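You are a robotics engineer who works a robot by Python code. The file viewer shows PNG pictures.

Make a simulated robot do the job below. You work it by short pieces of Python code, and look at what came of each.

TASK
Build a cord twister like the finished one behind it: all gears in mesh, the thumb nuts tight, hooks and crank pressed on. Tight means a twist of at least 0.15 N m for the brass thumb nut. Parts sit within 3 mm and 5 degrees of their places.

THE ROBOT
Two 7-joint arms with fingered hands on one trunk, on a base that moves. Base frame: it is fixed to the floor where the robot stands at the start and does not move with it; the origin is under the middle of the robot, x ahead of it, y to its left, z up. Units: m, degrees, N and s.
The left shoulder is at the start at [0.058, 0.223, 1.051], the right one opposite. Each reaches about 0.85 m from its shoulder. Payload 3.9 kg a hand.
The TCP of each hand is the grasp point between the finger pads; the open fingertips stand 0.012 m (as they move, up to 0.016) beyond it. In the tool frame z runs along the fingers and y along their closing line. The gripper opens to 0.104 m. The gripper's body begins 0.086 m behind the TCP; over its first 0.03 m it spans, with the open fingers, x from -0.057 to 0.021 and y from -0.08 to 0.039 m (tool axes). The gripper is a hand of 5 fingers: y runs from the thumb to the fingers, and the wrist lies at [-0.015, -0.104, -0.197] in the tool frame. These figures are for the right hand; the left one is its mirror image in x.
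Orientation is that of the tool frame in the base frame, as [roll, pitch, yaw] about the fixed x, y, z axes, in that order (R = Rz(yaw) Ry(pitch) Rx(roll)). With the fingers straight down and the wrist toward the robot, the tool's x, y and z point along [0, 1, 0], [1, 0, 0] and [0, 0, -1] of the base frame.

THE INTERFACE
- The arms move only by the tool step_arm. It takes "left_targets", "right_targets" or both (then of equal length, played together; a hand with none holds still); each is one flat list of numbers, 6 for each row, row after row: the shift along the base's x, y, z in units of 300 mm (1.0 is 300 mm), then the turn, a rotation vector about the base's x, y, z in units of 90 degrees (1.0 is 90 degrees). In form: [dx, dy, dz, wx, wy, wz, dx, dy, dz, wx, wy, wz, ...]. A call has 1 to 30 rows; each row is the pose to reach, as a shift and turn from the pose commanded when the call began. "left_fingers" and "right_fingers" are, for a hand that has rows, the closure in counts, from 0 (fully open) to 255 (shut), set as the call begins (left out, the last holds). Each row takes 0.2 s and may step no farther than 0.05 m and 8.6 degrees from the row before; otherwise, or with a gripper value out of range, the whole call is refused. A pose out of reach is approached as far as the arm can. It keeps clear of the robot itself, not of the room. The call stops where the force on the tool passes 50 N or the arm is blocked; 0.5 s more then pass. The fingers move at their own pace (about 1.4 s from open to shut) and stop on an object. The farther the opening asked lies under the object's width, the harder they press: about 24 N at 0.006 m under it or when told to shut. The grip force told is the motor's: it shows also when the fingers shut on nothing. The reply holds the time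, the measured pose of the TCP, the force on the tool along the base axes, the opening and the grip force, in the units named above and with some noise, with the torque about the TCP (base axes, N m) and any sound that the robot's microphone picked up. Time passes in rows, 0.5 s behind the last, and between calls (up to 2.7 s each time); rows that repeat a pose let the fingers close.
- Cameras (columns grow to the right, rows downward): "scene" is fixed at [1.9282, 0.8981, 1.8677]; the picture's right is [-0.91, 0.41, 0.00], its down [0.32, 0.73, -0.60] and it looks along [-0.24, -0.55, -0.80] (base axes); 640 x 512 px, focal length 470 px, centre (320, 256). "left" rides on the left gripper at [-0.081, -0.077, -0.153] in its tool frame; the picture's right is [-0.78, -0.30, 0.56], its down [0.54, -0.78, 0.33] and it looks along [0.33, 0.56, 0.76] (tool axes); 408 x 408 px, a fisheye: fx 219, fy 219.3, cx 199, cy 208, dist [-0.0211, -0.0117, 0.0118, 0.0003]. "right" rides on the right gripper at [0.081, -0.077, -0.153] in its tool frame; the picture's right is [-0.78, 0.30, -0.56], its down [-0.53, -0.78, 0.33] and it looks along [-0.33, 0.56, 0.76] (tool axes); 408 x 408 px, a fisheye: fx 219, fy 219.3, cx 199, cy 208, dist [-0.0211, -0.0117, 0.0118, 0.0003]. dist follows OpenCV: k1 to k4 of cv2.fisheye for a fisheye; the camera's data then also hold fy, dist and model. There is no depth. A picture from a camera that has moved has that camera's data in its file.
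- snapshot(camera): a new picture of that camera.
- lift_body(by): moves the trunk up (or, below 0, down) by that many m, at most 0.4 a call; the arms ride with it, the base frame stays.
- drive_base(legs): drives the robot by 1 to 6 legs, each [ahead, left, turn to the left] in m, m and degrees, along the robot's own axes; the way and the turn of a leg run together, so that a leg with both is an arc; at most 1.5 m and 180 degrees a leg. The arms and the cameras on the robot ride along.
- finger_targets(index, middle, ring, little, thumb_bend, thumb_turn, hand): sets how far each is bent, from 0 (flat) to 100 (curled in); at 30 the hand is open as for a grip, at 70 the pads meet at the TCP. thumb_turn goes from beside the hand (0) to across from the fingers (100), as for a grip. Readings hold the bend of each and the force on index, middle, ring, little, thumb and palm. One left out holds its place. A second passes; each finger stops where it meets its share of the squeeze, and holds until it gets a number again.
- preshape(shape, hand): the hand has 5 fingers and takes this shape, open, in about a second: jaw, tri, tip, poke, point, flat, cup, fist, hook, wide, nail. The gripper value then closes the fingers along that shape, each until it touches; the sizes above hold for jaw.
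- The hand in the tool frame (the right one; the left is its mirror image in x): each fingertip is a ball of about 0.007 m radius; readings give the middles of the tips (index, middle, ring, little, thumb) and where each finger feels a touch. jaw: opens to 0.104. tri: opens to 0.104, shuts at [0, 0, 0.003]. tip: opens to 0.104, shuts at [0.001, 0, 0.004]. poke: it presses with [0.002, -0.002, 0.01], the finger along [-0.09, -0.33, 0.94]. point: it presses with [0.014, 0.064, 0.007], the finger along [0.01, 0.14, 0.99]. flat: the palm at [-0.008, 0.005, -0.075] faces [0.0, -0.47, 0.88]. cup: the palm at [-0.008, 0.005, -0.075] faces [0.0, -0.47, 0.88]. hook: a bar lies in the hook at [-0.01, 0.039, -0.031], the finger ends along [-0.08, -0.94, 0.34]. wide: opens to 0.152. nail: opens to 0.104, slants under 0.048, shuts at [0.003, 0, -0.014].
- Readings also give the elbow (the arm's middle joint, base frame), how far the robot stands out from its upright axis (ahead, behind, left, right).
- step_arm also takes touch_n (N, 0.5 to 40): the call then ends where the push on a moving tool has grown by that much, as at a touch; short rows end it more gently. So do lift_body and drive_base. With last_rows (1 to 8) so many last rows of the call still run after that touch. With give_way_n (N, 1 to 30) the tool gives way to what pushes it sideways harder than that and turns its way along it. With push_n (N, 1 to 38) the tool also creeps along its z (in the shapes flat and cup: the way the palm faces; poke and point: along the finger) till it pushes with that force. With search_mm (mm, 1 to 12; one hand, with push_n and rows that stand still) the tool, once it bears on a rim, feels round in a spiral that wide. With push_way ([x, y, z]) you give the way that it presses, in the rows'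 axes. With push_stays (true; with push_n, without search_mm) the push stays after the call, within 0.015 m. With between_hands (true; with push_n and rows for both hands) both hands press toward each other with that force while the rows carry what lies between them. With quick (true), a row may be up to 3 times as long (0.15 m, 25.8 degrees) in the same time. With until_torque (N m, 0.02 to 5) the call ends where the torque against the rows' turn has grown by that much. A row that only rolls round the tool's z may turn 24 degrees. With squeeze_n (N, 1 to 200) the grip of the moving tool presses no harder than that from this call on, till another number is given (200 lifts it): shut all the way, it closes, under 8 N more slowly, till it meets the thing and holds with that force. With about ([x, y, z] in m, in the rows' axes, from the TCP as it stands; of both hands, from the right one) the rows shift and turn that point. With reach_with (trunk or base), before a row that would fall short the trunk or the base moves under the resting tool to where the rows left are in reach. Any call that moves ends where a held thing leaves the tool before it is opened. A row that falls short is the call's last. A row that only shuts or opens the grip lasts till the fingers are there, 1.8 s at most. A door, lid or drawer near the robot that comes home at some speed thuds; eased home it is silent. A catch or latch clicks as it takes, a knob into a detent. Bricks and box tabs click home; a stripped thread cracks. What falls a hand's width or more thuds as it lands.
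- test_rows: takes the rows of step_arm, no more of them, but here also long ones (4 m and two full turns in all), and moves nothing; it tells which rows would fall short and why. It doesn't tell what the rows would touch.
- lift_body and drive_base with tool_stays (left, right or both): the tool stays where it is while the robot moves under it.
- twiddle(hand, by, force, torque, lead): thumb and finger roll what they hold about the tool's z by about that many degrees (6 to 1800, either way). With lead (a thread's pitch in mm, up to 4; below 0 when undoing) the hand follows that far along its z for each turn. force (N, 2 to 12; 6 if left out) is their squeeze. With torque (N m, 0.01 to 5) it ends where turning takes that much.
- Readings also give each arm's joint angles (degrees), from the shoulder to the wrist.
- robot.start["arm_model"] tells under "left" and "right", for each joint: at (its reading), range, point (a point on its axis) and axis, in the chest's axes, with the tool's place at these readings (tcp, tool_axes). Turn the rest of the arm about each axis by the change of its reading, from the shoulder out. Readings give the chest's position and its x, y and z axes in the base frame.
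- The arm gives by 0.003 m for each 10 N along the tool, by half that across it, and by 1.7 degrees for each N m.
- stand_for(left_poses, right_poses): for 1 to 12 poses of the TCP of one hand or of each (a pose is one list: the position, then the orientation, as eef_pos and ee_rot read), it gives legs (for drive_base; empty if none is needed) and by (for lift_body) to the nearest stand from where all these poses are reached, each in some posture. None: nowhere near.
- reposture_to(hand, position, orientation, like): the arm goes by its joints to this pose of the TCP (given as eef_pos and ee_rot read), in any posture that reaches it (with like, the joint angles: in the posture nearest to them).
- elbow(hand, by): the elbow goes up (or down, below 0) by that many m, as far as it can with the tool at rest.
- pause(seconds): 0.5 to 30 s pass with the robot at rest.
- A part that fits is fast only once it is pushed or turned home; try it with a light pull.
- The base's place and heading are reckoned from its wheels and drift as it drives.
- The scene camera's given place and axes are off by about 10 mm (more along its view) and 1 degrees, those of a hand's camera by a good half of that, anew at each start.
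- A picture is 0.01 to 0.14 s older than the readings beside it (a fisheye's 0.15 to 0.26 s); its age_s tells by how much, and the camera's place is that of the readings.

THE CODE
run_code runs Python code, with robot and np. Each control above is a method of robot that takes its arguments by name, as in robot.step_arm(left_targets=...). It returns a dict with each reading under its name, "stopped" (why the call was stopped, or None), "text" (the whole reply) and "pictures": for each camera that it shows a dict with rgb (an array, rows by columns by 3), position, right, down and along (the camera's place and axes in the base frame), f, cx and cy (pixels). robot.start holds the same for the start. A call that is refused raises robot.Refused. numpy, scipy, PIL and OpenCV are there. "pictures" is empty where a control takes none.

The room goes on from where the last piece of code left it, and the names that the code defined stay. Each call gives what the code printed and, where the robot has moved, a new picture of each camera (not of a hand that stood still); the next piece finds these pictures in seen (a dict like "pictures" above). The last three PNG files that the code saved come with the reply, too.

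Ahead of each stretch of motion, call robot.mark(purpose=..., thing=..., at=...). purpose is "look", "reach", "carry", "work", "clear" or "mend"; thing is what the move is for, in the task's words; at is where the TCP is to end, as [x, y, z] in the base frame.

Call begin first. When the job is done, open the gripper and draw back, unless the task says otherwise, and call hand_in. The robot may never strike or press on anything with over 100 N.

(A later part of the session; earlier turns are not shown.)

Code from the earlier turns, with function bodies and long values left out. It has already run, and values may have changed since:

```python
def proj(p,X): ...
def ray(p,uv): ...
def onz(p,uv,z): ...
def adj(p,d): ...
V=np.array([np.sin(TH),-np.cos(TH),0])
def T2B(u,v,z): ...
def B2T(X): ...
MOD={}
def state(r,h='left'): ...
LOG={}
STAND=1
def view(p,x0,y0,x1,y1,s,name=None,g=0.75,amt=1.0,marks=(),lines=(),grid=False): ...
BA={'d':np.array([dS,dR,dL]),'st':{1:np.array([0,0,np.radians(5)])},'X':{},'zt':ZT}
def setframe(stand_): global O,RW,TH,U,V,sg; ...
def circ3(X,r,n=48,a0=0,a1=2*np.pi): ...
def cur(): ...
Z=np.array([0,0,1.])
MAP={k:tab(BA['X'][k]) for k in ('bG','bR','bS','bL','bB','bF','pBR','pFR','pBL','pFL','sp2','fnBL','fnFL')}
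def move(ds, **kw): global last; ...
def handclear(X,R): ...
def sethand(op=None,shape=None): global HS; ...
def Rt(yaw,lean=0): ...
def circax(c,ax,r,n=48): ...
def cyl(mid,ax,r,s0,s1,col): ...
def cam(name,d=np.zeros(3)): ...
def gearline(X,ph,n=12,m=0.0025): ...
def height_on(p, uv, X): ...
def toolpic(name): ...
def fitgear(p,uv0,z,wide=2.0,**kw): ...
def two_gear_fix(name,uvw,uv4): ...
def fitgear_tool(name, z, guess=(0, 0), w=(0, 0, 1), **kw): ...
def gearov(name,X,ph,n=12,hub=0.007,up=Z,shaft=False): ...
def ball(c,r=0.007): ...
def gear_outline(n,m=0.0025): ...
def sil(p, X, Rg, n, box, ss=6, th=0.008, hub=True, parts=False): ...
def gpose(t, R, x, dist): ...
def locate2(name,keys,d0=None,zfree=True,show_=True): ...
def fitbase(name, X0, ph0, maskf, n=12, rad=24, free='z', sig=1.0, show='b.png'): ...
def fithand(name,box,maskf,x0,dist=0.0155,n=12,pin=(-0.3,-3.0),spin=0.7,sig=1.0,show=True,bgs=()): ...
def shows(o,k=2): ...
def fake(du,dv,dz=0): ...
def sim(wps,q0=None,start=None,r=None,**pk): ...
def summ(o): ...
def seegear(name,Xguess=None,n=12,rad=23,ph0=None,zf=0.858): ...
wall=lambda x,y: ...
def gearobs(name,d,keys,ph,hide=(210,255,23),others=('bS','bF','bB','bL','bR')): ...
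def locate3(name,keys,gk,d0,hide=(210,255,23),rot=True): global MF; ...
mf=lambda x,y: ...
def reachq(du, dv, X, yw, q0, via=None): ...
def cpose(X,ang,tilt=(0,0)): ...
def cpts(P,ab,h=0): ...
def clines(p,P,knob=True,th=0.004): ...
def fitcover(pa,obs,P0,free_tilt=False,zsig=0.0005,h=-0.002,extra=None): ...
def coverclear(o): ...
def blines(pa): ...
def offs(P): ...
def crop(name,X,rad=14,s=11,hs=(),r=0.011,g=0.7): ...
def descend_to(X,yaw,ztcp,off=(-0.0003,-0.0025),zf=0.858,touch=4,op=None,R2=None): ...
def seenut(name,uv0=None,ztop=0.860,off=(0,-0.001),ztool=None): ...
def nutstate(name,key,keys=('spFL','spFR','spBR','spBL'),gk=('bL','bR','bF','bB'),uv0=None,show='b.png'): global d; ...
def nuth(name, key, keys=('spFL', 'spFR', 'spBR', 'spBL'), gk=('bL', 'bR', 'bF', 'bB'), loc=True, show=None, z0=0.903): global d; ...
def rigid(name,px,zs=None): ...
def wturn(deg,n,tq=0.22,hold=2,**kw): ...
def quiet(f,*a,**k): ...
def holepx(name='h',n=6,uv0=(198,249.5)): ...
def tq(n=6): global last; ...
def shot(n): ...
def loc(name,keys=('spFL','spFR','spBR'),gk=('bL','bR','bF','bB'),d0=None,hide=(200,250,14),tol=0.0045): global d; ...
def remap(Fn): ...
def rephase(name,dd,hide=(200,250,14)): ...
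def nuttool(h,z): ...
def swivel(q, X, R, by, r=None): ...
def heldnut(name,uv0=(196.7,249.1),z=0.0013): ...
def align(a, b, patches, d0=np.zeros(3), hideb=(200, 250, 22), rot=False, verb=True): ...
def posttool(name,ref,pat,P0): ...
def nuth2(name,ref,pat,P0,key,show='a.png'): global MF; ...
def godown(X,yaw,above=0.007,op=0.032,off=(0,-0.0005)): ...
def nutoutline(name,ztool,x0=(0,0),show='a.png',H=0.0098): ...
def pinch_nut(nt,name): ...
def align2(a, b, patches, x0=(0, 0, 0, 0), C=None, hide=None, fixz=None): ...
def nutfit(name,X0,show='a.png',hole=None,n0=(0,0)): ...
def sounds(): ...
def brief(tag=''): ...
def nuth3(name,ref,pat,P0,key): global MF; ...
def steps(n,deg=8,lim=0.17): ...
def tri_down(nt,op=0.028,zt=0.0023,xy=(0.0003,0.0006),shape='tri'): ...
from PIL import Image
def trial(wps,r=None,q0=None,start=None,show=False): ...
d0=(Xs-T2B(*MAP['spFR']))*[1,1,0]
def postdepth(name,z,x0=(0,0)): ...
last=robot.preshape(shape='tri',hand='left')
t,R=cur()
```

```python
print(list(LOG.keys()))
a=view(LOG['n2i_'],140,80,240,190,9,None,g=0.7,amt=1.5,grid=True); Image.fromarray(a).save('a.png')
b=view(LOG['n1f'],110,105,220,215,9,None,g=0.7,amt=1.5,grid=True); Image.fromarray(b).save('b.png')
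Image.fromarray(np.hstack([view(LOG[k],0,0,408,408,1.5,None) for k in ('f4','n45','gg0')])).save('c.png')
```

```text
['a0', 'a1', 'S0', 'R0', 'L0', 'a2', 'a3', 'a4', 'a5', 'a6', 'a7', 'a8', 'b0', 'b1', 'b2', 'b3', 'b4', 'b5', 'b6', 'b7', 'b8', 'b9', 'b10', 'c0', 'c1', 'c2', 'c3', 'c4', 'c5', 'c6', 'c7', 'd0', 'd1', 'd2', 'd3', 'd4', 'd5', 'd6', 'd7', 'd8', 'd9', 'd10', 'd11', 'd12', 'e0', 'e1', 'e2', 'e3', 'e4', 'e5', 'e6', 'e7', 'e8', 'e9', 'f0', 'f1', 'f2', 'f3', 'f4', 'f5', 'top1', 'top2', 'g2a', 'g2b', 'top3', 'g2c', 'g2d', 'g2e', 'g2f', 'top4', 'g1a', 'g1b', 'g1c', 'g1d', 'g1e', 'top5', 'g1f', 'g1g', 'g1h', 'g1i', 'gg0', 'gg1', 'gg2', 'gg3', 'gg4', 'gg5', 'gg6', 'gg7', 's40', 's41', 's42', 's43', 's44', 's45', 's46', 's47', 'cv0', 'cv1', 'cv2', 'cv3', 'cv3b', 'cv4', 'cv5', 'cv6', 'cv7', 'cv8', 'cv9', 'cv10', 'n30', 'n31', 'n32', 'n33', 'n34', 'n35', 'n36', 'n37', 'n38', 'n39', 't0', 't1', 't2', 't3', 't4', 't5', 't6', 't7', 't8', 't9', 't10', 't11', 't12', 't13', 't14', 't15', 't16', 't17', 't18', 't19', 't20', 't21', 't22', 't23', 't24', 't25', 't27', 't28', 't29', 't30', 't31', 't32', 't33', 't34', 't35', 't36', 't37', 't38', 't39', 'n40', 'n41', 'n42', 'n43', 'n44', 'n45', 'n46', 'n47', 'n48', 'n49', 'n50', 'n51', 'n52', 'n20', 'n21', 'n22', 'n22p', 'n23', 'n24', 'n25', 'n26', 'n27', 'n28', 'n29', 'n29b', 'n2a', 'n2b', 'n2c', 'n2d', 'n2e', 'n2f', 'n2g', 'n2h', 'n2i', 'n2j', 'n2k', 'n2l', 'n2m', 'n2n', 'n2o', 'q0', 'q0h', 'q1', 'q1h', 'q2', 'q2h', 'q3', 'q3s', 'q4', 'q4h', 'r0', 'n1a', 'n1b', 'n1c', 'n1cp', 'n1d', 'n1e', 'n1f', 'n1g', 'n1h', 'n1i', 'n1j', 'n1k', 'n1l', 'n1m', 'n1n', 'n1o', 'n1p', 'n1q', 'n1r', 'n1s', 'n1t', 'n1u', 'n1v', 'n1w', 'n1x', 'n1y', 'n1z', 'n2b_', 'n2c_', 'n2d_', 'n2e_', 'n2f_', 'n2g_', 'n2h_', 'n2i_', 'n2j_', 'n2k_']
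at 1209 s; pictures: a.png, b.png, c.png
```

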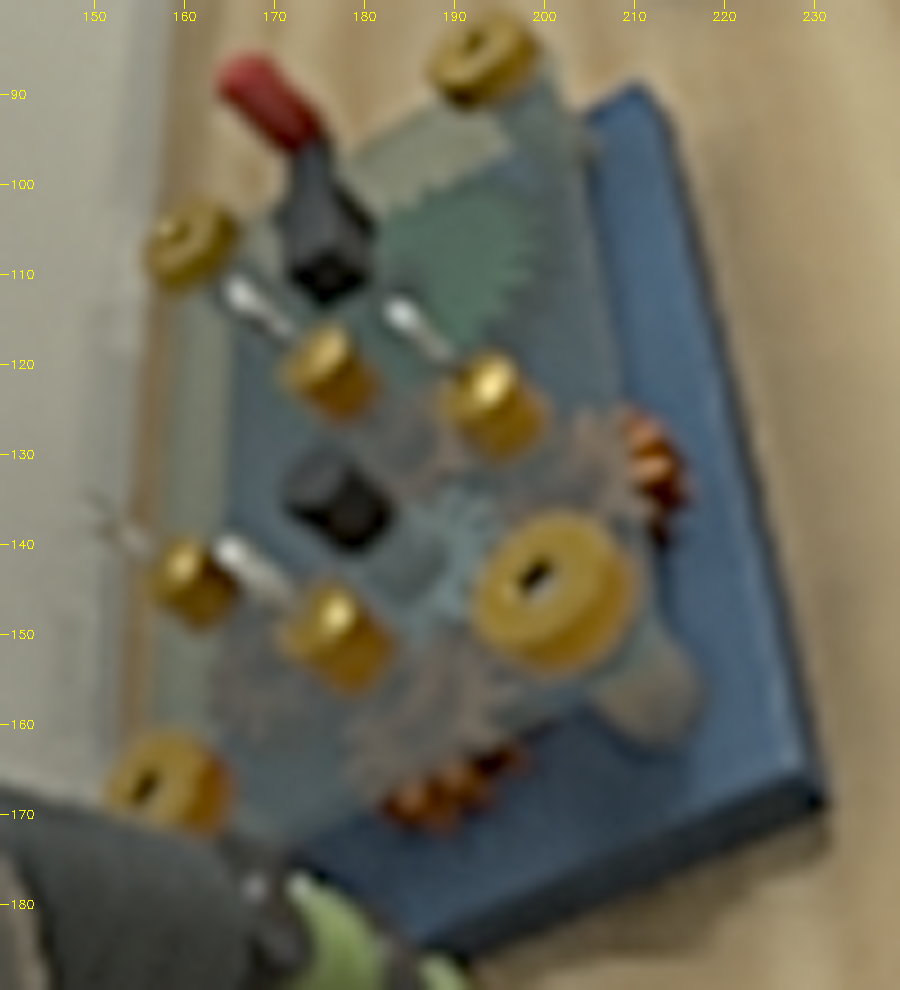

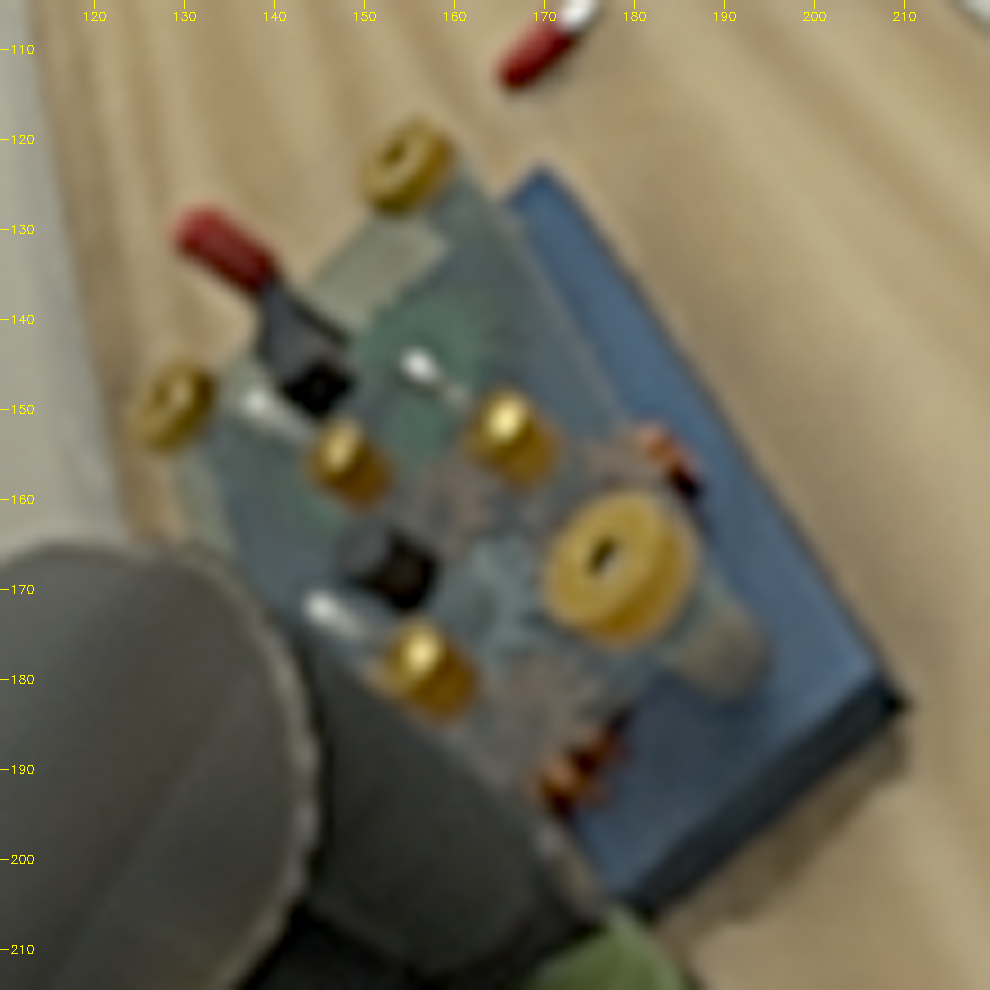

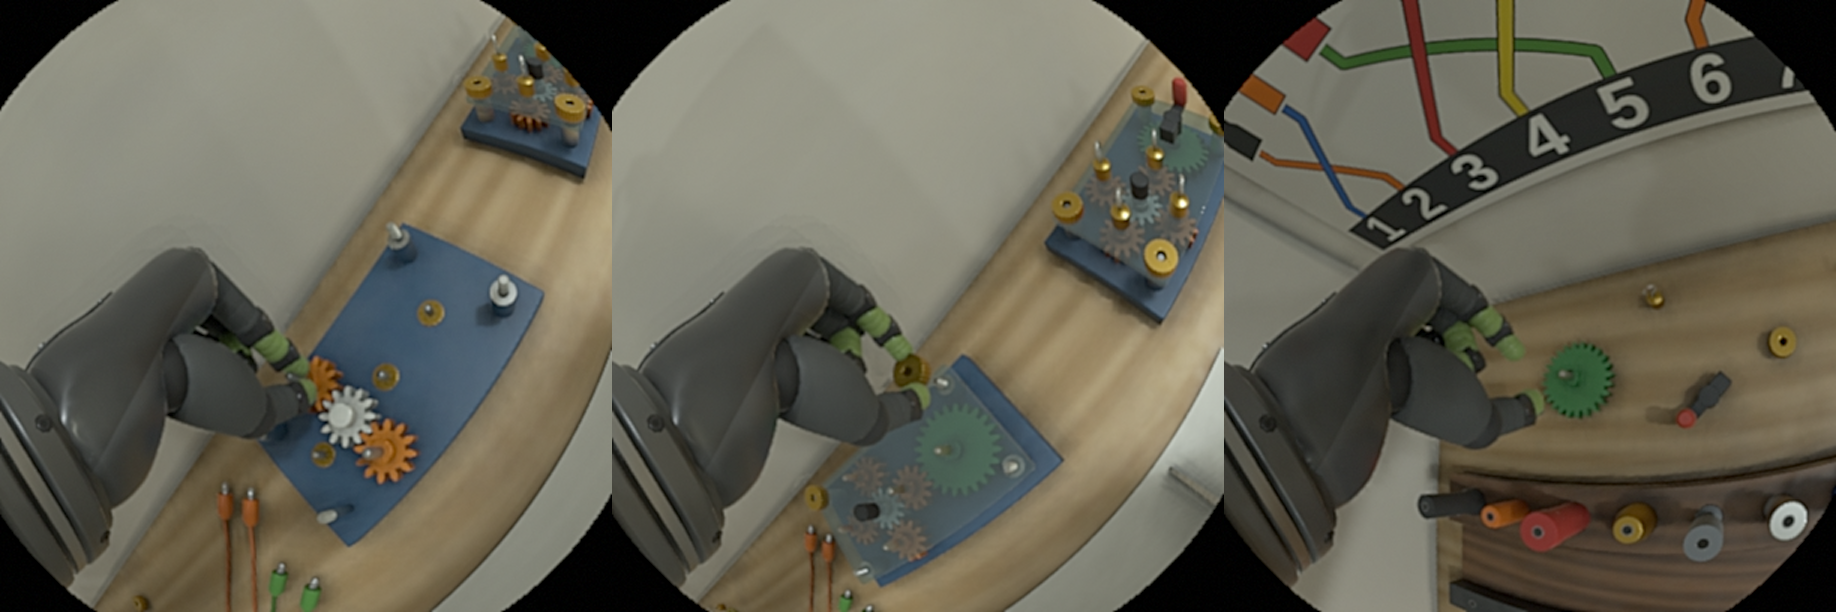

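```python
Image.fromarray(view(LOG['n45'],295,45,405,185,8,None,g=0.7,amt=1.5,grid=True)).save('a.png')
Image.fromarray(view(LOG['f4'],305,10,405,110,9,None,g=0.7,amt=1.5,grid=True)).save('b.png')
for k in LOG:
    q=LOG[k]
    if 'tcp' in q and q.get('stand') is not None:
        pass
H_={'h1':(1.545,0.530),'h2':(1.369,0.519),'h3':(1.222,0.148),'h4':(1.125,0.147),'cr':(1.517,0.449)}
print(STAND,BA['st'])
for h,uv in H_.items():
    L=[]
    for k,q in LOG.items():
        if 'tcp' not in q: continue
        try:
            pa=adj(q,BA['d'][2]); X=T2B(*uv,0.86); dd=np.linalg.norm(X-pa['position']); px=proj(pa,X)
            if (X-pa['position'])@pa['along']>0 and np.hypot(*(px-204))<215 and (px>5).all() and (px<403).all() and not (px[0]<200 and px[1]>165 and px[1]<370): L.append((round(dd,2),k,np.round(px).tolist()))
        except Exception as e: pass
    print(h,sorted(L)[:8])
```

```text
10 {1: array([ 0.0193, -0.0135,  0.0825]), 2: array([0.0126, 0.0222, 0.0878]), 3: array([-0.0054,  0.0151,  0.0878]), 4: array([0.0126, 0.0222, 0.0878]), 5: array([-0.0031,  0.0154,  0.0878]), 6: array([0.0121, 0.022 , 0.0878]), 7: array([0.0066, 0.0373, 0.0878]), 8: array([0.0037, 0.0264, 0.0878]), 9: array([-0.0132,  0.0212,  0.0878]), 10: array([0.0064, 0.0277, 0.0878])}
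h1 [(np.float64(0.19), 'gg2', [291.0, 175.0]), (np.float64(0.22), 'gg1', [296.0, 191.0]), (np.float64(0.27), 'gg0', [294.0, 195.0]), (np.float64(0.46), 'c2', [89.0, 137.0]), (np.float64(0.46), 'c3', [88.0, 133.0]), (np.float64(0.46), 'c4', [87.0, 133.0]), (np.float64(0.47), 'c1', [103.0, 134.0]), (np.float64(0.53), 'c0', [104.0, 383.0])]
h2 [(np.float64(0.17), 'n42', [295.0, 181.0]), (np.float64(0.17), 'n43', [295.0, 181.0]), (np.float64(0.18), 'n41', [293.0, 186.0]), (np.float64(0.24), 'n40', [306.0, 207.0]), (np.float64(0.52), 'n44', [99.0, 390.0])]
h3 [(np.float64(0.17), 'cv2', [263.0, 374.0]), (np.float64(0.17), 'cv3', [263.0, 370.0]), (np.float64(0.17), 'cv3b', [264.0, 373.0]), (np.float64(0.17), 'n21', [269.0, 373.0]), (np.float64(0.17), 'n22', [265.0, 375.0]), (np.float64(0.17), 'n22p', [265.0, 374.0]), (np.float64(0.18), 'cv1', [264.0, 371.0]), (np.float64(0.18), 'e3', [402.0, 231.0])]
h4 [(np.float64(0.21), 'e2', [336.0, 141.0]), (np.float64(0.21), 'e3', [334.0, 140.0]), (np.float64(0.21), 'e4', [333.0, 140.0]), (np.float64(0.23), 'e0', [333.0, 159.0]), (np.float64(0.23), 'e1', [333.0, 159.0]), (np.float64(0.24), 'e5', [337.0, 166.0]), (np.float64(0.26), 'd0', [392.0, 110.0]), (np.float64(0.26), 'd5', [393.0, 107.0])]
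cr [(np.float64(0.17), 'gg2', [339.0, 266.0]), (np.float64(0.2), 'gg1', [337.0, 271.0]), (np.float64(0.24), 'gg0', [327.0, 260.0]), (np.float64(0.38), 'n30', [115.0, 376.0]), (np.float64(0.42), 'cv5', [155.0, 387.0])]
at 1209 s; pictures: a.png, b.png
```

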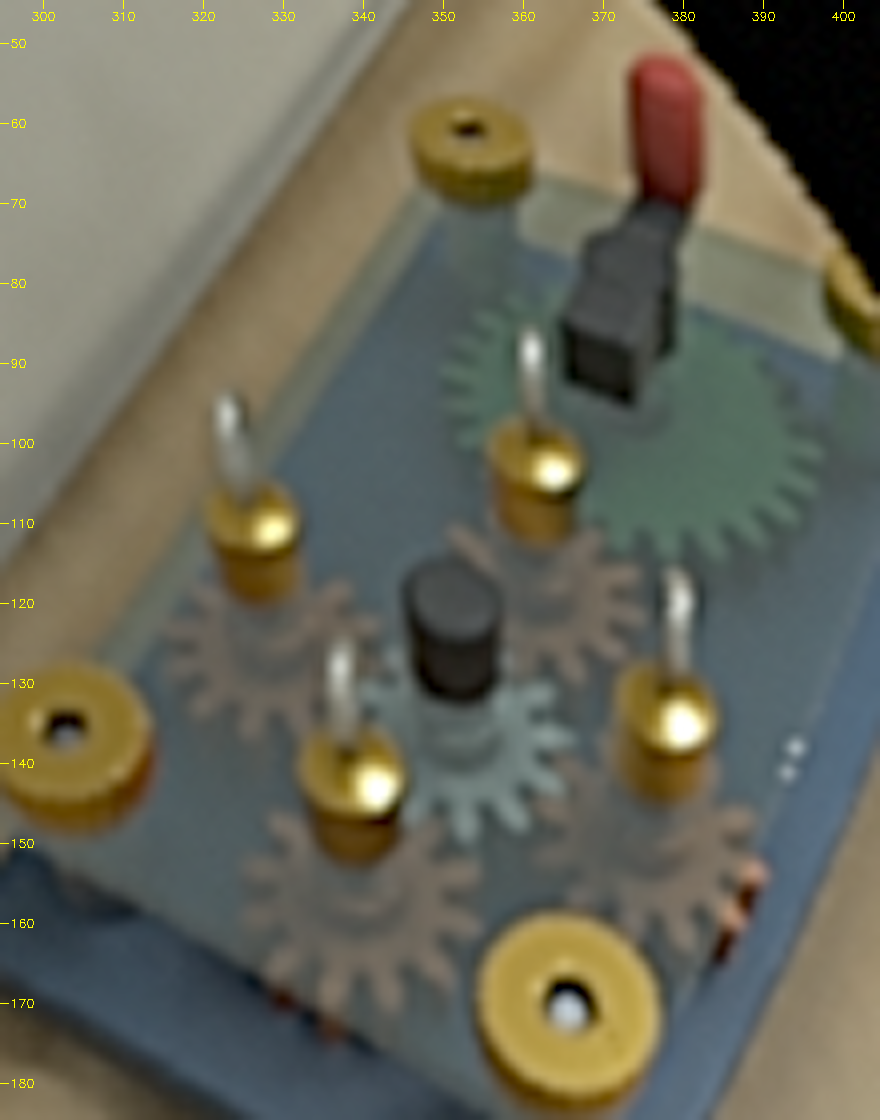

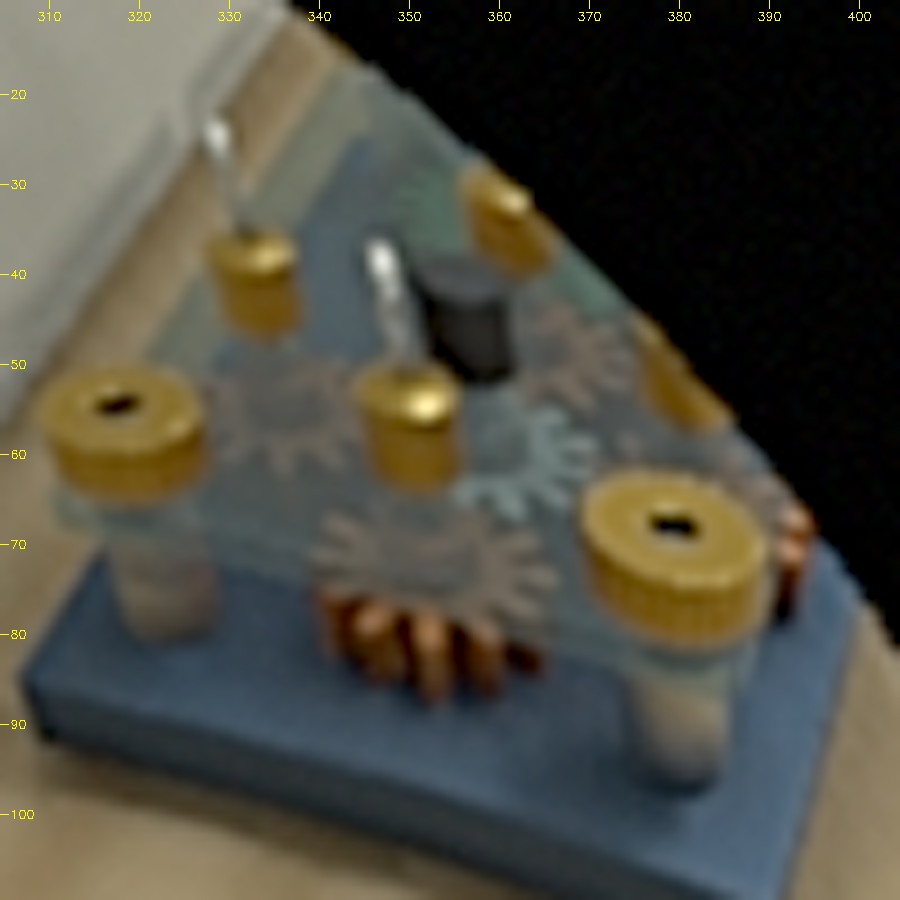

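```python
def crop(k,c,r=28,s=8):
    c=np.round(c).astype(int); x0=min(max(c[0]-r,0),408-2*r); y0=min(max(c[1]-r,0),408-2*r); return view(LOG[k],x0,y0,x0+2*r,y0+2*r,s,None,g=0.65,amt=1.5,grid=True)
Image.fromarray(np.vstack([np.hstack([crop('gg2',(285,175)),crop('n42',(292,180)),crop('cv3',(263,370))]),np.hstack([crop('n22',(265,375)),crop('e3',(334,140)),crop('e3',(395,231))])])).save('a.png')
Image.fromarray(np.hstack([crop('gg2',(332,266),40,8),crop('gg0',(320,262),40,8)])).save('b.png')
```

```text
at 1209 s; pictures: a.png, b.png
```

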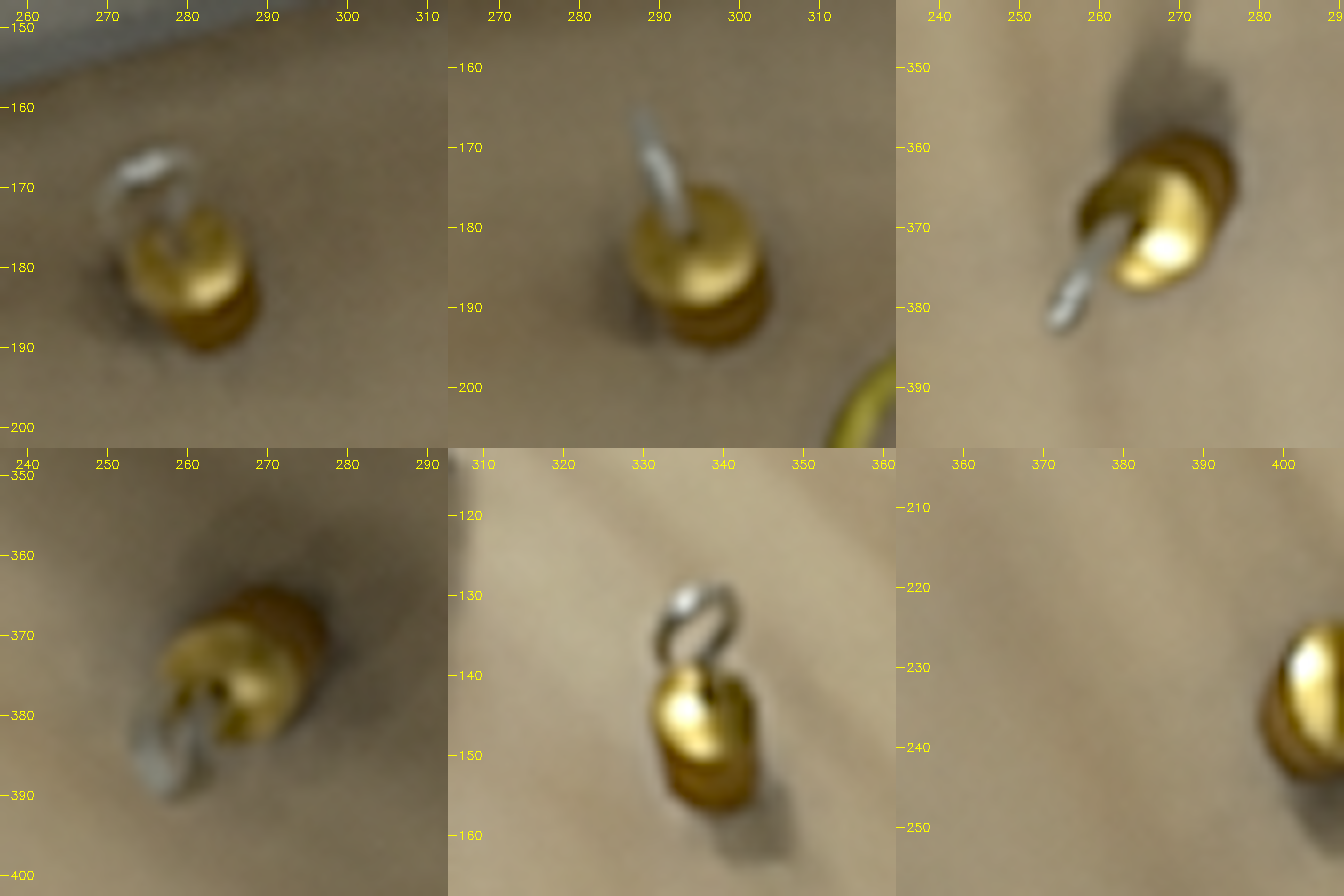

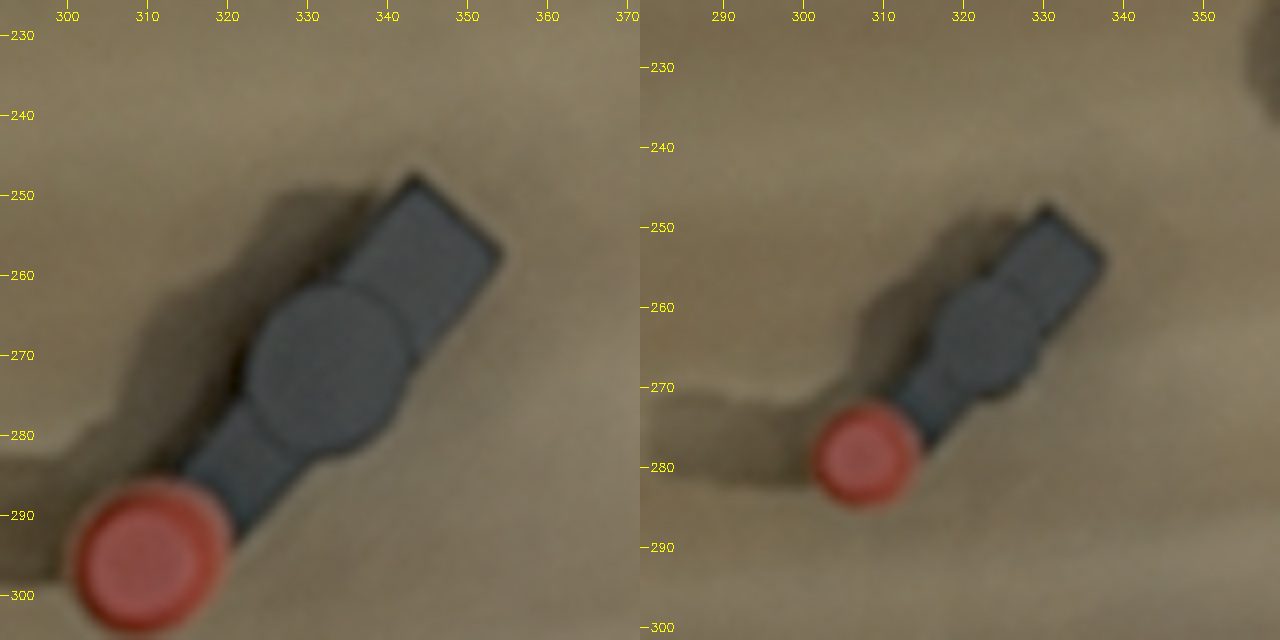

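```python
ok=loc('n1f',keys=('spFR',),gk=('bR','bF','bL','bB'),d0=d0)
SH={k:B2T(MF([*MAP[k][:2],0.9015]))[:2] for k in ('bG','bR','bS','bL','bF','bB','pFL','pFR','pBL','pBR')}; print({k:np.round(v_,4) for k,v_ in SH.items()})
def tri2(obs):
    A=np.zeros((3,3)); b=np.zeros(3)
    for k,uv in obs:
        pa=adj(LOG[k],BA['d'][2]); r_=ray(pa,np.array(uv,float)); r_=r_[1] if isinstance(r_,tuple) else r_; r_=r_/np.linalg.norm(r_); M=np.eye(3)-np.outer(r_,r_); A+=M; b+=M@pa['position']
    return np.linalg.solve(A,b)
print([ (k,LOG[k]['stand']) for k in ('f4','n45','n1f','n2i_','n1r','q3','n42','gg2','e3','n22','cv3')])
def zfit(k,X0,uv):
    pa=adj(LOG[k],BA['d'][2]); zs=np.linspace(0.85,0.96,441); e=[np.linalg.norm(proj(pa,np.r_[X0[:2],z])-uv) for z in zs]; i=int(np.argmin(e)); return round(zs[i],4),round(e[i],1)
pa=adj(LOG['n45'],BA['d'][2])
nFL=onz(pa,np.array([365.7,169.6]),0.9012); nBL=onz(pa,np.array([302.7,135.4]),0.9012); nBR=onz(pa,np.array([353,60.7]),0.9012); print(B2T(nFL),B2T(nBL),B2T(nBR),np.linalg.norm(nFL-nBL),np.linalg.norm(nBR-nBL))
```

```text
map shift [-9.47  2.65 -0.6 ] rot -0.50 {'bR': [0.33, 0.01], 'bF': [-0.21, 0.13], 'bL': [0.03, 0.06], 'bB': [0.13, -0.13], 'spFR': [-0.22, -0.08]}
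{'bG': array([0.8112, 0.4683]), 'bR': array([0.8566, 0.471 ]), 'bS': array([0.8868, 0.4729]), 'bL': array([0.9173, 0.4748]), 'bF': array([0.8888, 0.4426]), 'bB': array([0.8849, 0.5033]), 'pFL': array([0.9309, 0.4395]), 'pFR': array([0.7872, 0.4306]), 'pBL': array([0.9265, 0.5114]), 'pBR': array([0.7827, 0.5025])}
[('f4', 2), ('n45', 10), ('n1f', 10), ('n2i_', 10), ('n1r', 10), ('q3', 10), ('n42', 10), ('gg2', 7), ('e3', 2), ('n22', 10), ('cv3', 9)]
[0.6546 0.4252 0.9012] [0.653  0.4966 0.9012] [0.5105 0.4938 0.9012] 0.07145253977811204 0.14254460888702314
at 1209 s; pictures: none, as the robot has not moved
```

```python
eu=(nBL-nBR)/np.linalg.norm(nBL-nBR); ev=np.cross(eu,Z); ev*=np.sign(ev@V)
a_=(SH['pBL']-SH['pBR']); a_/=np.linalg.norm(a_); b_=np.array([-a_[1],a_[0]])
FIN={k:nBL+eu*((SH[k]-SH['pBL'])@a_)*0.993+ev*((SH[k]-SH['pBL'])@b_)*0.993 for k in SH}
for k,top,c in (('bL',(337,124.3),None),('bF',(379,115.5),None),('bB',(322.7,93.7),None),('bR',(361,85.5),None)): print(k,'hook top',zfit('n45',FIN[k],top))
print('knob top',zfit('n45',FIN['bS'],(351,119)),'hub top',zfit('n45',FIN['bG'],(373,77.5)))
pa=adj(LOG['n45'],BA['d'][2]); L=[]
def cz(X,z,r): return proj(pa,circ3(np.r_[X[:2],z],r))
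for k in ('bL','bF','bB','bR'): L+=[(cz(FIN[k],0.8925,0.006),(0,255,255)),(cz(FIN[k],0.9045,0.006),(255,0,255))]
L+=[(cz(FIN['bS'],0.891,0.006),(0,255,255)),(cz(FIN['bS'],0.905,0.006),(255,0,255)),(cz(FIN['bG'],0.8925,0.008),(0,255,255)),(cz(FIN['bG'],0.905,0.008),(255,0,255))]
view(LOG['n45'],310,45,400,160,10,'a.png',g=0.7,amt=1.5,grid=True,lines=L)
```

```text
bL hook top (np.float64(0.927), np.float64(0.2))
bF hook top (np.float64(0.927), np.float64(0.5))
bB hook top (np.float64(0.925), np.float64(0.2))
bR hook top (np.float64(0.9252), np.float64(0.4))
knob top (np.float64(0.904), np.float64(0.1)) hub top (np.float64(0.9045), np.float64(0.2))
at 1209 s; pictures: a.png
```

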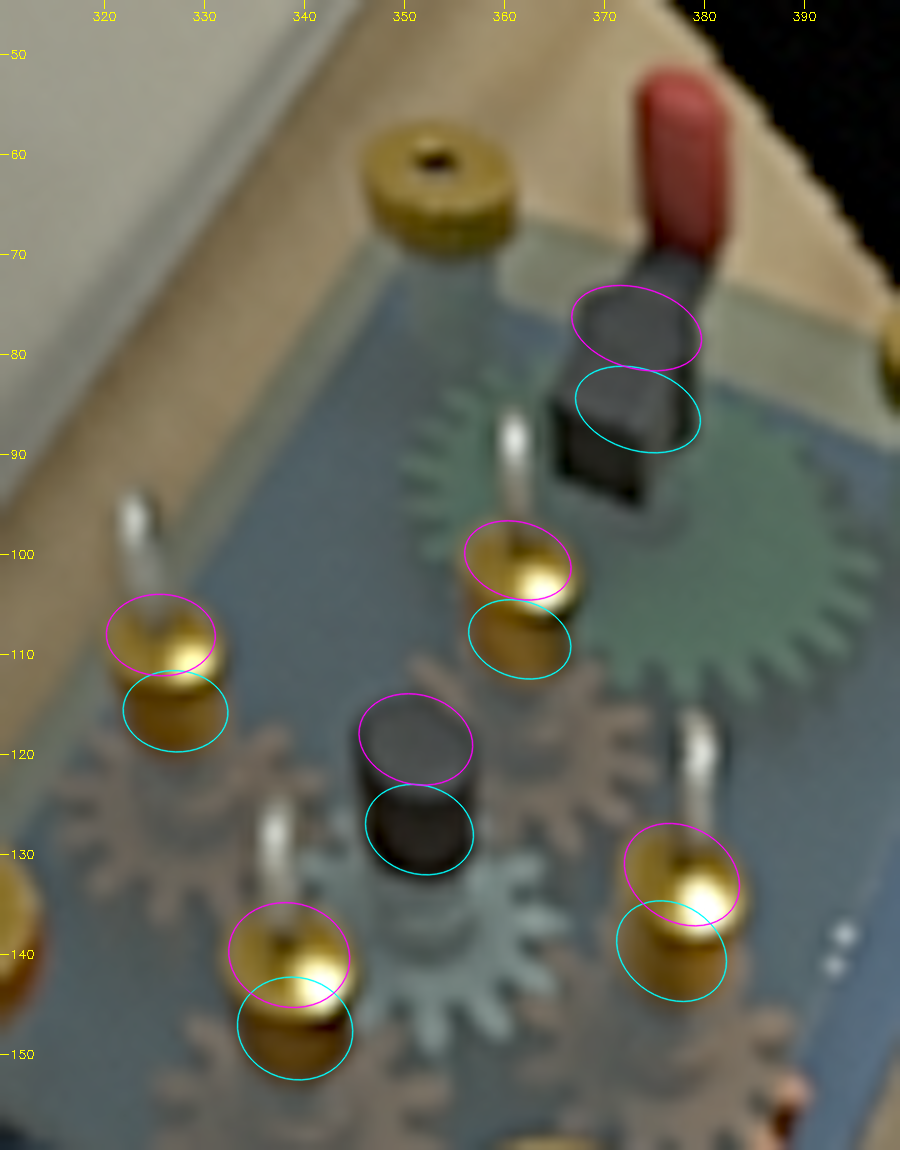

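```python
sethand(0.022,'tip')
q_now=np.array(last['left_joint angles']); t0,R0n=cur()
def evalpose(u,v,z,yw,r=None,q0=None,bys=(0,)):
    X=T2B(u,v,z); R_=Rt(yw); o=sim([(T2B(0.9,0.46,0.97),Rt(-80)),(X+Z*0.04,R_),(X,R_)],r=r,q0=q0); out=[]
    for by in bys:
        b=swivel(o[-1][0],X,R_,by,r=r) if by else o[-1]
        rng=MOD['left']['rng']; m=np.minimum(b[0]-rng[:,0],rng[:,1]-b[0]).min()
        out.append('[by %.2f sign %.0f wall %.0f lim %.0f err %.3f ez %.2f]'%(by,b[2][0]*1e3,b[2][1]*1e3,m,b[3],b[1][2]))
    return ' '.join(out)+' q '+str(np.round(o[-1][0]).astype(int))
for k in ('bF','bL','bR','bB','bG'):
    for yw in (-100,-90,-75,-60,-45,-30,-15,0,15):
        print(k,yw,np.round(np.array(handclear(T2B(*SH[k],0.9045),Rt(yw)))*1e3),evalpose(*SH[k],0.9045,yw,bys=(0,0.05)))
```

```text
bF -100 [69. 30.] [by 0.00 sign 58 wall 30 lim 36 err 0.000 ez 1.22] [by 0.05 sign 69 wall 30 lim 6 err 0.000 ez 1.27] q [  76   47 -100   64  128  -47  -69]
bF -90 [54. 47.] [by 0.00 sign 54 wall 47 lim 41 err 0.000 ez 1.23] [by 0.05 sign 54 wall 47 lim 10 err 0.000 ez 1.28] q [  78   50 -104   70  123  -38  -55]
bF -75 [37. 52.] [by 0.00 sign 37 wall 52 lim 32 err 0.000 ez 1.25] [by 0.05 sign 37 wall 52 lim 6 err 0.000 ez 1.30] q [  84   51 -115   78  110  -25  -26]
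bF -60 [25. 53.] [by 0.00 sign 25 wall 53 lim 20 err 0.000 ez 1.28] [by 0.05 sign 25 wall 53 lim 0 err 0.000 ez 1.32] q [  92   50 -127   85   79  -19   22]
bF -45 [20. 58.] [by 0.00 sign 20 wall 58 lim 24 err 0.000 ez 1.27] [by 0.05 sign 20 wall 58 lim 1 err 0.000 ez 1.32] q [  90   50 -123   89   52  -29   59]
bF -30 [12. 65.] [by 0.00 sign 12 wall 65 lim 27 err 0.000 ez 1.26] [by 0.05 sign 12 wall 65 lim 5 err 0.000 ez 1.31] q [  88   49 -120   92   43  -41   79]
bF -15 [-3. 70.] [by 0.00 sign -3 wall 70 lim 27 err 0.000 ez 1.26] [by 0.05 sign -3 wall 70 lim 6 err 0.000 ez 1.31] q [  88   45 -120   92   42  -53   94]
bF 0 [-12.  68.] [by 0.00 sign -12 wall 68 lim 28 err 0.000 ez 1.26] [by 0.05 sign -12 wall 68 lim 8 err 0.000 ez 1.31] q [  87   41 -119   90   45  -64  107]
bF 15 [-14.  67.] [by 0.00 sign -14 wall 67 lim 30 err 0.000 ez 1.25] [by 0.05 sign -14 wall 67 lim 9 err 0.000 ez 1.31] q [  86   37 -117   86   51  -73  117]
bL -100 [99. -3.] [by 0.00 sign 66 wall -3 lim 32 err 0.000 ez 1.21] [by 0.05 sign 85 wall -3 lim 0 err 0.000 ez 1.26] q [ 75  47 -98  54 132 -53 -77]
bL -90 [84. 15.] [by 0.00 sign 71 wall 15 lim 36 err 0.000 ez 1.22] [by 0.05 sign 84 wall 15 lim 3 err 0.000 ez 1.27] q [  76   50 -101   62  128  -44  -64]
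bL -75 [67. 20.] [by 0.00 sign 67 wall 20 lim 38 err 0.000 ez 1.24] [by 0.05 sign 67 wall 20 lim 9 err 0.000 ez 1.29] q [  81   53 -109   71  118  -31  -39]
bL -60 [55. 21.] [by 0.00 sign 55 wall 21 lim 24 err 0.000 ez 1.26] [by 0.05 sign 55 wall 21 lim 0 err 0.001 ez 1.31] q [  89   52 -123   79   97  -20   -1]
bL -45 [50. 25.] [by 0.00 sign 50 wall 25 lim 21 err 0.000 ez 1.27] [by 0.05 sign 50 wall 25 lim 0 err 0.000 ez 1.31] q [  92   52 -126   84   63  -24   47]
bL -30 [46. 33.] [by 0.00 sign 40 wall 33 lim 24 err 0.000 ez 1.27] [by 0.05 sign 46 wall 33 lim 0 err 0.000 ez 1.32] q [  90   51 -123   87   48  -36   73]
bL -15 [30. 38.] [by 0.00 sign 30 wall 38 lim 26 err 0.000 ez 1.26] [by 0.05 sign 30 wall 38 lim 2 err 0.000 ez 1.32] q [  89   48 -121   88   45  -47   89]
bL 0 [21. 36.] [by 0.00 sign 21 wall 36 lim 27 err 0.000 ez 1.26] [by 0.05 sign 21 wall 36 lim 4 err 0.000 ez 1.31] q [  88   44 -120   87   47  -58  102]
bL 15 [19. 35.] [by 0.00 sign 19 wall 35 lim 28 err 0.000 ez 1.26] [by 0.05 sign 19 wall 35 lim 6 err 0.000 ez 1.31] q [  87   40 -119   83   51  -68  112]
bR -100 [92.  1.] [by 0.00 sign 39 wall 1 lim 34 err 0.000 ez 1.21] [by 0.05 sign 70 wall 1 lim 0 err 0.000 ez 1.25] q [ 75  38 -98  48 130 -52 -73]
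bR -90 [77. 19.] [by 0.00 sign 48 wall 19 lim 38 err 0.000 ez 1.21] [by 0.05 sign 77 wall 19 lim 2 err 0.000 ez 1.27] q [  77   42 -101   56  126  -43  -59]
bR -75 [60. 24.] [by 0.00 sign 56 wall 24 lim 37 err 0.000 ez 1.23] [by 0.05 sign 60 wall 24 lim 8 err 0.000 ez 1.28] q [  81   44 -110   66  116  -30  -33]
bR -60 [48. 25.] [by 0.00 sign 48 wall 25 lim 22 err 0.000 ez 1.27] [by 0.05 sign 48 wall 25 lim 0 err 0.001 ez 1.31] q [  90   43 -125   74   96  -20    7]
bR -45 [43. 29.] [by 0.00 sign 43 wall 29 lim 20 err 0.000 ez 1.27] [by 0.05 sign 43 wall 29 lim 0 err 0.000 ez 1.31] q [  92   42 -127   79   64  -25   53]
bR -30 [37. 36.] [by 0.00 sign 36 wall 36 lim 23 err 0.000 ez 1.27] [by 0.05 sign 37 wall 36 lim 0 err 0.000 ez 1.32] q [  90   41 -124   81   51  -37   76]
bR -15 [22. 42.] [by 0.00 sign 22 wall 42 lim 25 err 0.000 ez 1.26] [by 0.05 sign 22 wall 42 lim 3 err 0.000 ez 1.31] q [  89   38 -122   81   49  -49   91]
bR 0 [13. 40.] [by 0.00 sign 13 wall 40 lim 27 err 0.000 ez 1.26] [by 0.05 sign 13 wall 40 lim 5 err 0.000 ez 1.31] q [  88   34 -120   79   51  -59  103]
bR 15 [11. 39.] [by 0.00 sign 11 wall 39 lim 28 err 0.000 ez 1.25] [by 0.05 sign 11 wall 39 lim 6 err 0.000 ez 1.30] q [  87   30 -119   74   56  -69  112]
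bB -100 [123. -31.] [by 0.00 sign 32 wall -31 lim 31 err 0.000 ez 1.20] [by 0.05 sign 55 wall -31 lim 0 err 0.000 ez 1.23] q [ 74  36 -95  35 133 -60 -82]
bB -90 [108. -13.] [by 0.00 sign 48 wall -13 lim 33 err 0.000 ez 1.21] [by 0.05 sign 72 wall -13 lim 0 err 0.000 ez 1.25] q [ 75  41 -98  46 131 -49 -68]
bB -75 [90. -8.] [by 0.00 sign 62 wall -8 lim 41 err 0.000 ez 1.22] [by 0.05 sign 83 wall -8 lim 0 err 0.000 ez 1.27] q [  78   45 -105   58  123  -35  -45]
bB -60 [78. -7.] [by 0.00 sign 67 wall -7 lim 29 err 0.000 ez 1.25] [by 0.05 sign 78 wall -7 lim 0 err 0.001 ez 1.30] q [  85   46 -118   67  108  -23  -11]
bB -45 [73. -3.] [by 0.00 sign 68 wall -3 lim 17 err 0.000 ez 1.28] [by 0.05 sign 73 wall -3 lim 0 err 0.000 ez 1.31] q [  92   43 -130   73   78  -20   37]
bB -30 [71.  4.] [by 0.00 sign 57 wall 4 lim 20 err 0.000 ez 1.27] [by 0.05 sign 63 wall 4 lim 0 err 0.000 ez 1.31] q [  91   43 -127   76   58  -31   68]
bB -15 [56.  9.] [by 0.00 sign 47 wall 9 lim 23 err 0.000 ez 1.27] [by 0.05 sign 52 wall 9 lim 0 err 0.000 ez 1.31] q [  90   40 -124   77   52  -43   86]
bB 0 [47.  7.] [by 0.00 sign 41 wall 7 lim 25 err 0.000 ez 1.26] [by 0.05 sign 45 wall 7 lim 0 err 0.000 ez 1.31] q [  89   37 -122   75   53  -54   98]
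bB 15 [44.  7.] [by 0.00 sign 37 wall 7 lim 26 err 0.000 ez 1.25] [by 0.05 sign 41 wall 7 lim 1 err 0.000 ez 1.31] q [  87   33 -121   71   57  -64  108]
bG -100 [86.  4.] [by 0.00 sign 23 wall 4 lim 34 err 0.000 ez 1.20] [by 0.05 sign 57 wall 4 lim 0 err 0.000 ez 1.24] q [ 75  30 -97  40 130 -53 -72]
bG -90 [72. 22.] [by 0.00 sign 34 wall 22 lim 38 err 0.000 ez 1.21] [by 0.05 sign 69 wall 22 lim 0 err 0.000 ez 1.26] q [  76   34 -100   50  126  -43  -58]
bG -75 [54. 27.] [by 0.00 sign 49 wall 27 lim 37 err 0.000 ez 1.23] [by 0.05 sign 54 wall 27 lim 6 err 0.000 ez 1.28] q [  81   37 -110   61  116  -30  -30]
bG -60 [43. 28.] [by 0.00 sign 43 wall 28 lim 22 err 0.000 ez 1.26] [by 0.05 sign 43 wall 28 lim 0 err 0.001 ez 1.30] q [  89   36 -125   68   97  -20   10]
bG -45 [38. 32.] [by 0.00 sign 38 wall 32 lim 18 err 0.000 ez 1.27] [by 0.05 sign 38 wall 32 lim 0 err 0.000 ez 1.31] q [  92   34 -129   73   67  -24   54]
bG -30 [31. 39.] [by 0.00 sign 31 wall 39 lim 22 err 0.000 ez 1.27] [by 0.05 sign 31 wall 39 lim 0 err 0.000 ez 1.31] q [  90   33 -125   75   55  -37   76]
bG -15 [16. 45.] [by 0.00 sign 16 wall 45 lim 24 err 0.000 ez 1.26] [by 0.05 sign 16 wall 45 lim 1 err 0.000 ez 1.31] q [  89   30 -123   74   53  -49   91]
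bG 0 [ 7. 42.] [by 0.00 sign 7 wall 42 lim 26 err 0.000 ez 1.25] [by 0.05 sign 7 wall 42 lim 2 err 0.000 ez 1.31] q [  87   26 -121   71   55  -59  102]
bG 15 [ 5. 42.] [by 0.00 sign 5 wall 42 lim 28 err 0.000 ez 1.25] [by 0.05 sign 5 wall 42 lim 3 err 0.000 ez 1.30] q [  86   22 -119   65   60  -68  110]
at 1209 s; pictures: none, as the robot has not moved
```

```python
setframe(7); pa=adj(LOG['gg2'],BA['d'][2])
print('h1',B2T(onz(pa,np.array([279.5,179.0]),0.861)),'hub',B2T(onz(pa,np.array([332.3,271.7]),0.862)),'handle',B2T(onz(pa,np.array([309,296.]),0.886)),'weight end',B2T(onz(pa,np.array([343.5,247.3]),0.862)),B2T(onz(pa,np.array([354.5,257.5]),0.862)))
print('wall base',[B2T(onz(pa,np.array(p_),0.85)) for p_ in ((260.,156.8),(280.,150.5))])
pa1=adj(LOG['gg0'],BA['d'][2]); Xh_=tri2([('gg2',(309,296.)),('gg0',(307.3,278.8))]); print('handle top',B2T(Xh_), B2T(tri2([('gg2',(332.3,271.7)),('gg0',(322.6,264.2))])))
setframe(10); pa=adj(LOG['n42'],BA['d'][2]); print('h2',B2T(onz(pa,np.array([294.5,182.5]),0.861)))
pa=adj(LOG['n22'],BA['d'][2]); print('h3',B2T(onz(pa,np.array([265,376.]),0.861)))
Image.fromarray(np.hstack([view(LOG[k],200,80,408,320,3,None,grid=True) for k in ('gg2','n42')])).save('a.png')
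sethand(0.024,'tip')
for nm,(u,v) in (('h1',(1.545,0.530)),('h2',(1.369,0.519))):
    for yw in (-60,-40,-20,0,20,40,60):
        print(nm,yw,[round(handclear(T2B(u,v,0.862),Rt(yw,l))[1]*1e3+10.5) for l in (0,-8,8,15)])
```

```text
h1 [1.5552 0.5284 0.861 ] hub [1.5228 0.4459 0.862 ] handle [1.5388 0.4314 0.886 ] weight end [1.5123 0.4618 0.862 ] [1.5049 0.4529 0.862 ]
wall base [array([1.5729, 0.565 , 0.85  ]), array([1.5513, 0.5656, 0.85  ])]
handle top [1.5398 0.4311 0.8727] [1.5228 0.4466 0.8464]
h2 [1.3694 0.5173 0.861 ]
h3 [1.2226 0.1485 0.861 ]
h1 -60 [-23, -33, -13, -3]
h1 -40 [-17, -24, -9, -2]
h1 -20 [-8, -12, -5, -3]
h1 0 [-10, -10, -10, -10]
h1 20 [-10, -9, -12, -13]
h1 40 [-6, -3, -11, -17]
h1 60 [-19, 1, -38, -52]
h2 -60 [-12, -22, -2, 8]
h2 -40 [-6, -13, 2, 9]
h2 -20 [3, -1, 6, 8]
h2 0 [1, 1, 1, 1]
h2 20 [1, 2, -1, -2]
h2 40 [5, 8, 0, -6]
h2 60 [-8, 12, -27, -41]
at 1209 s; pictures: a.png
```

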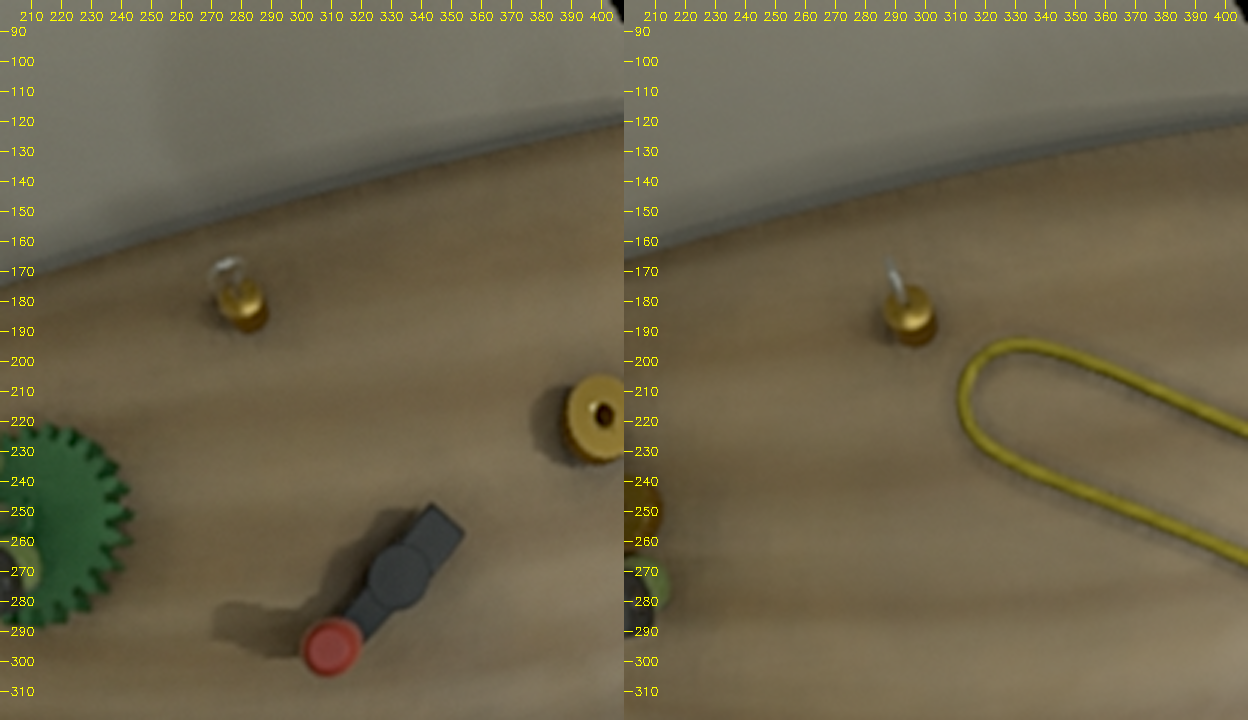

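```python
sethand(0.028,'tip')
H4=(1.125,0.147); H3=(1.2226,0.1485)
for nm,h in (('h4',H4),('h3',H3)):
  for yw in (-100,-115,-130,-145,-160):
    print(nm,yw,np.round(np.array(handclear(T2B(*h,0.862),Rt(yw)))*1e3),end=' ')
    o=trial([(0.80,0.437,0.95,-95),(1.05,0.44,0.98,-85),(1.21,0.38,0.98,-95),(h[0]+0.05,0.22,0.97,yw),(*h,0.93,yw),(*h,0.862,yw)])
```

```text
h4 -100 [ 16. 325.] 22 sign 16 wall 39 self 143 err 0.000 lim 9 endq [  71   98 -128  128   94  -15  -59]
h4 -115 [  9. 300.] 22 sign 9 wall 39 self 141 err 0.000 lim 13 endq [  73   95 -127  125  107  -26  -80]
h4 -130 [  9. 280.] 22 sign 9 wall 39 self 141 err 0.000 lim 15 endq [  73   91 -124  122  110  -36  -91]
h4 -145 [  6. 264.] 24 sign 6 wall 39 self 143 err 0.000 lim 18 endq [  73   87 -121  120  110  -45  -99]
h4 -160 [  6. 255.] 26 sign 6 wall 39 self 141 err 0.000 lim 19 endq [  72   82 -118  119  108  -54 -106]
h3 -100 [107. 324.] 22 sign 33 wall 39 self 205 err 0.000 lim 10 endq [  86  118 -137  120  116  -35  -95]
h3 -115 [103. 299.] 22 sign 33 wall 39 self 205 err 0.000 lim 12 endq [  84  113 -135  118  118  -42 -105]
h3 -130 [ 97. 278.] 22 sign 33 wall 39 self 206 err 0.000 lim 16 endq [  81  107 -131  116  117  -48 -112]
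h3 -145 [ 94. 263.] 24 sign 33 wall 39 self 203 err 0.000 lim 19 endq [  78  102 -128  116  114  -54 -118]
h3 -160 [ 95. 254.] 26 sign 33 wall 39 self 199 err 0.000 lim 22 endq [  76   97 -125  116  109  -60 -124]
at 1209 s; pictures: none, as the robot has not moved
```

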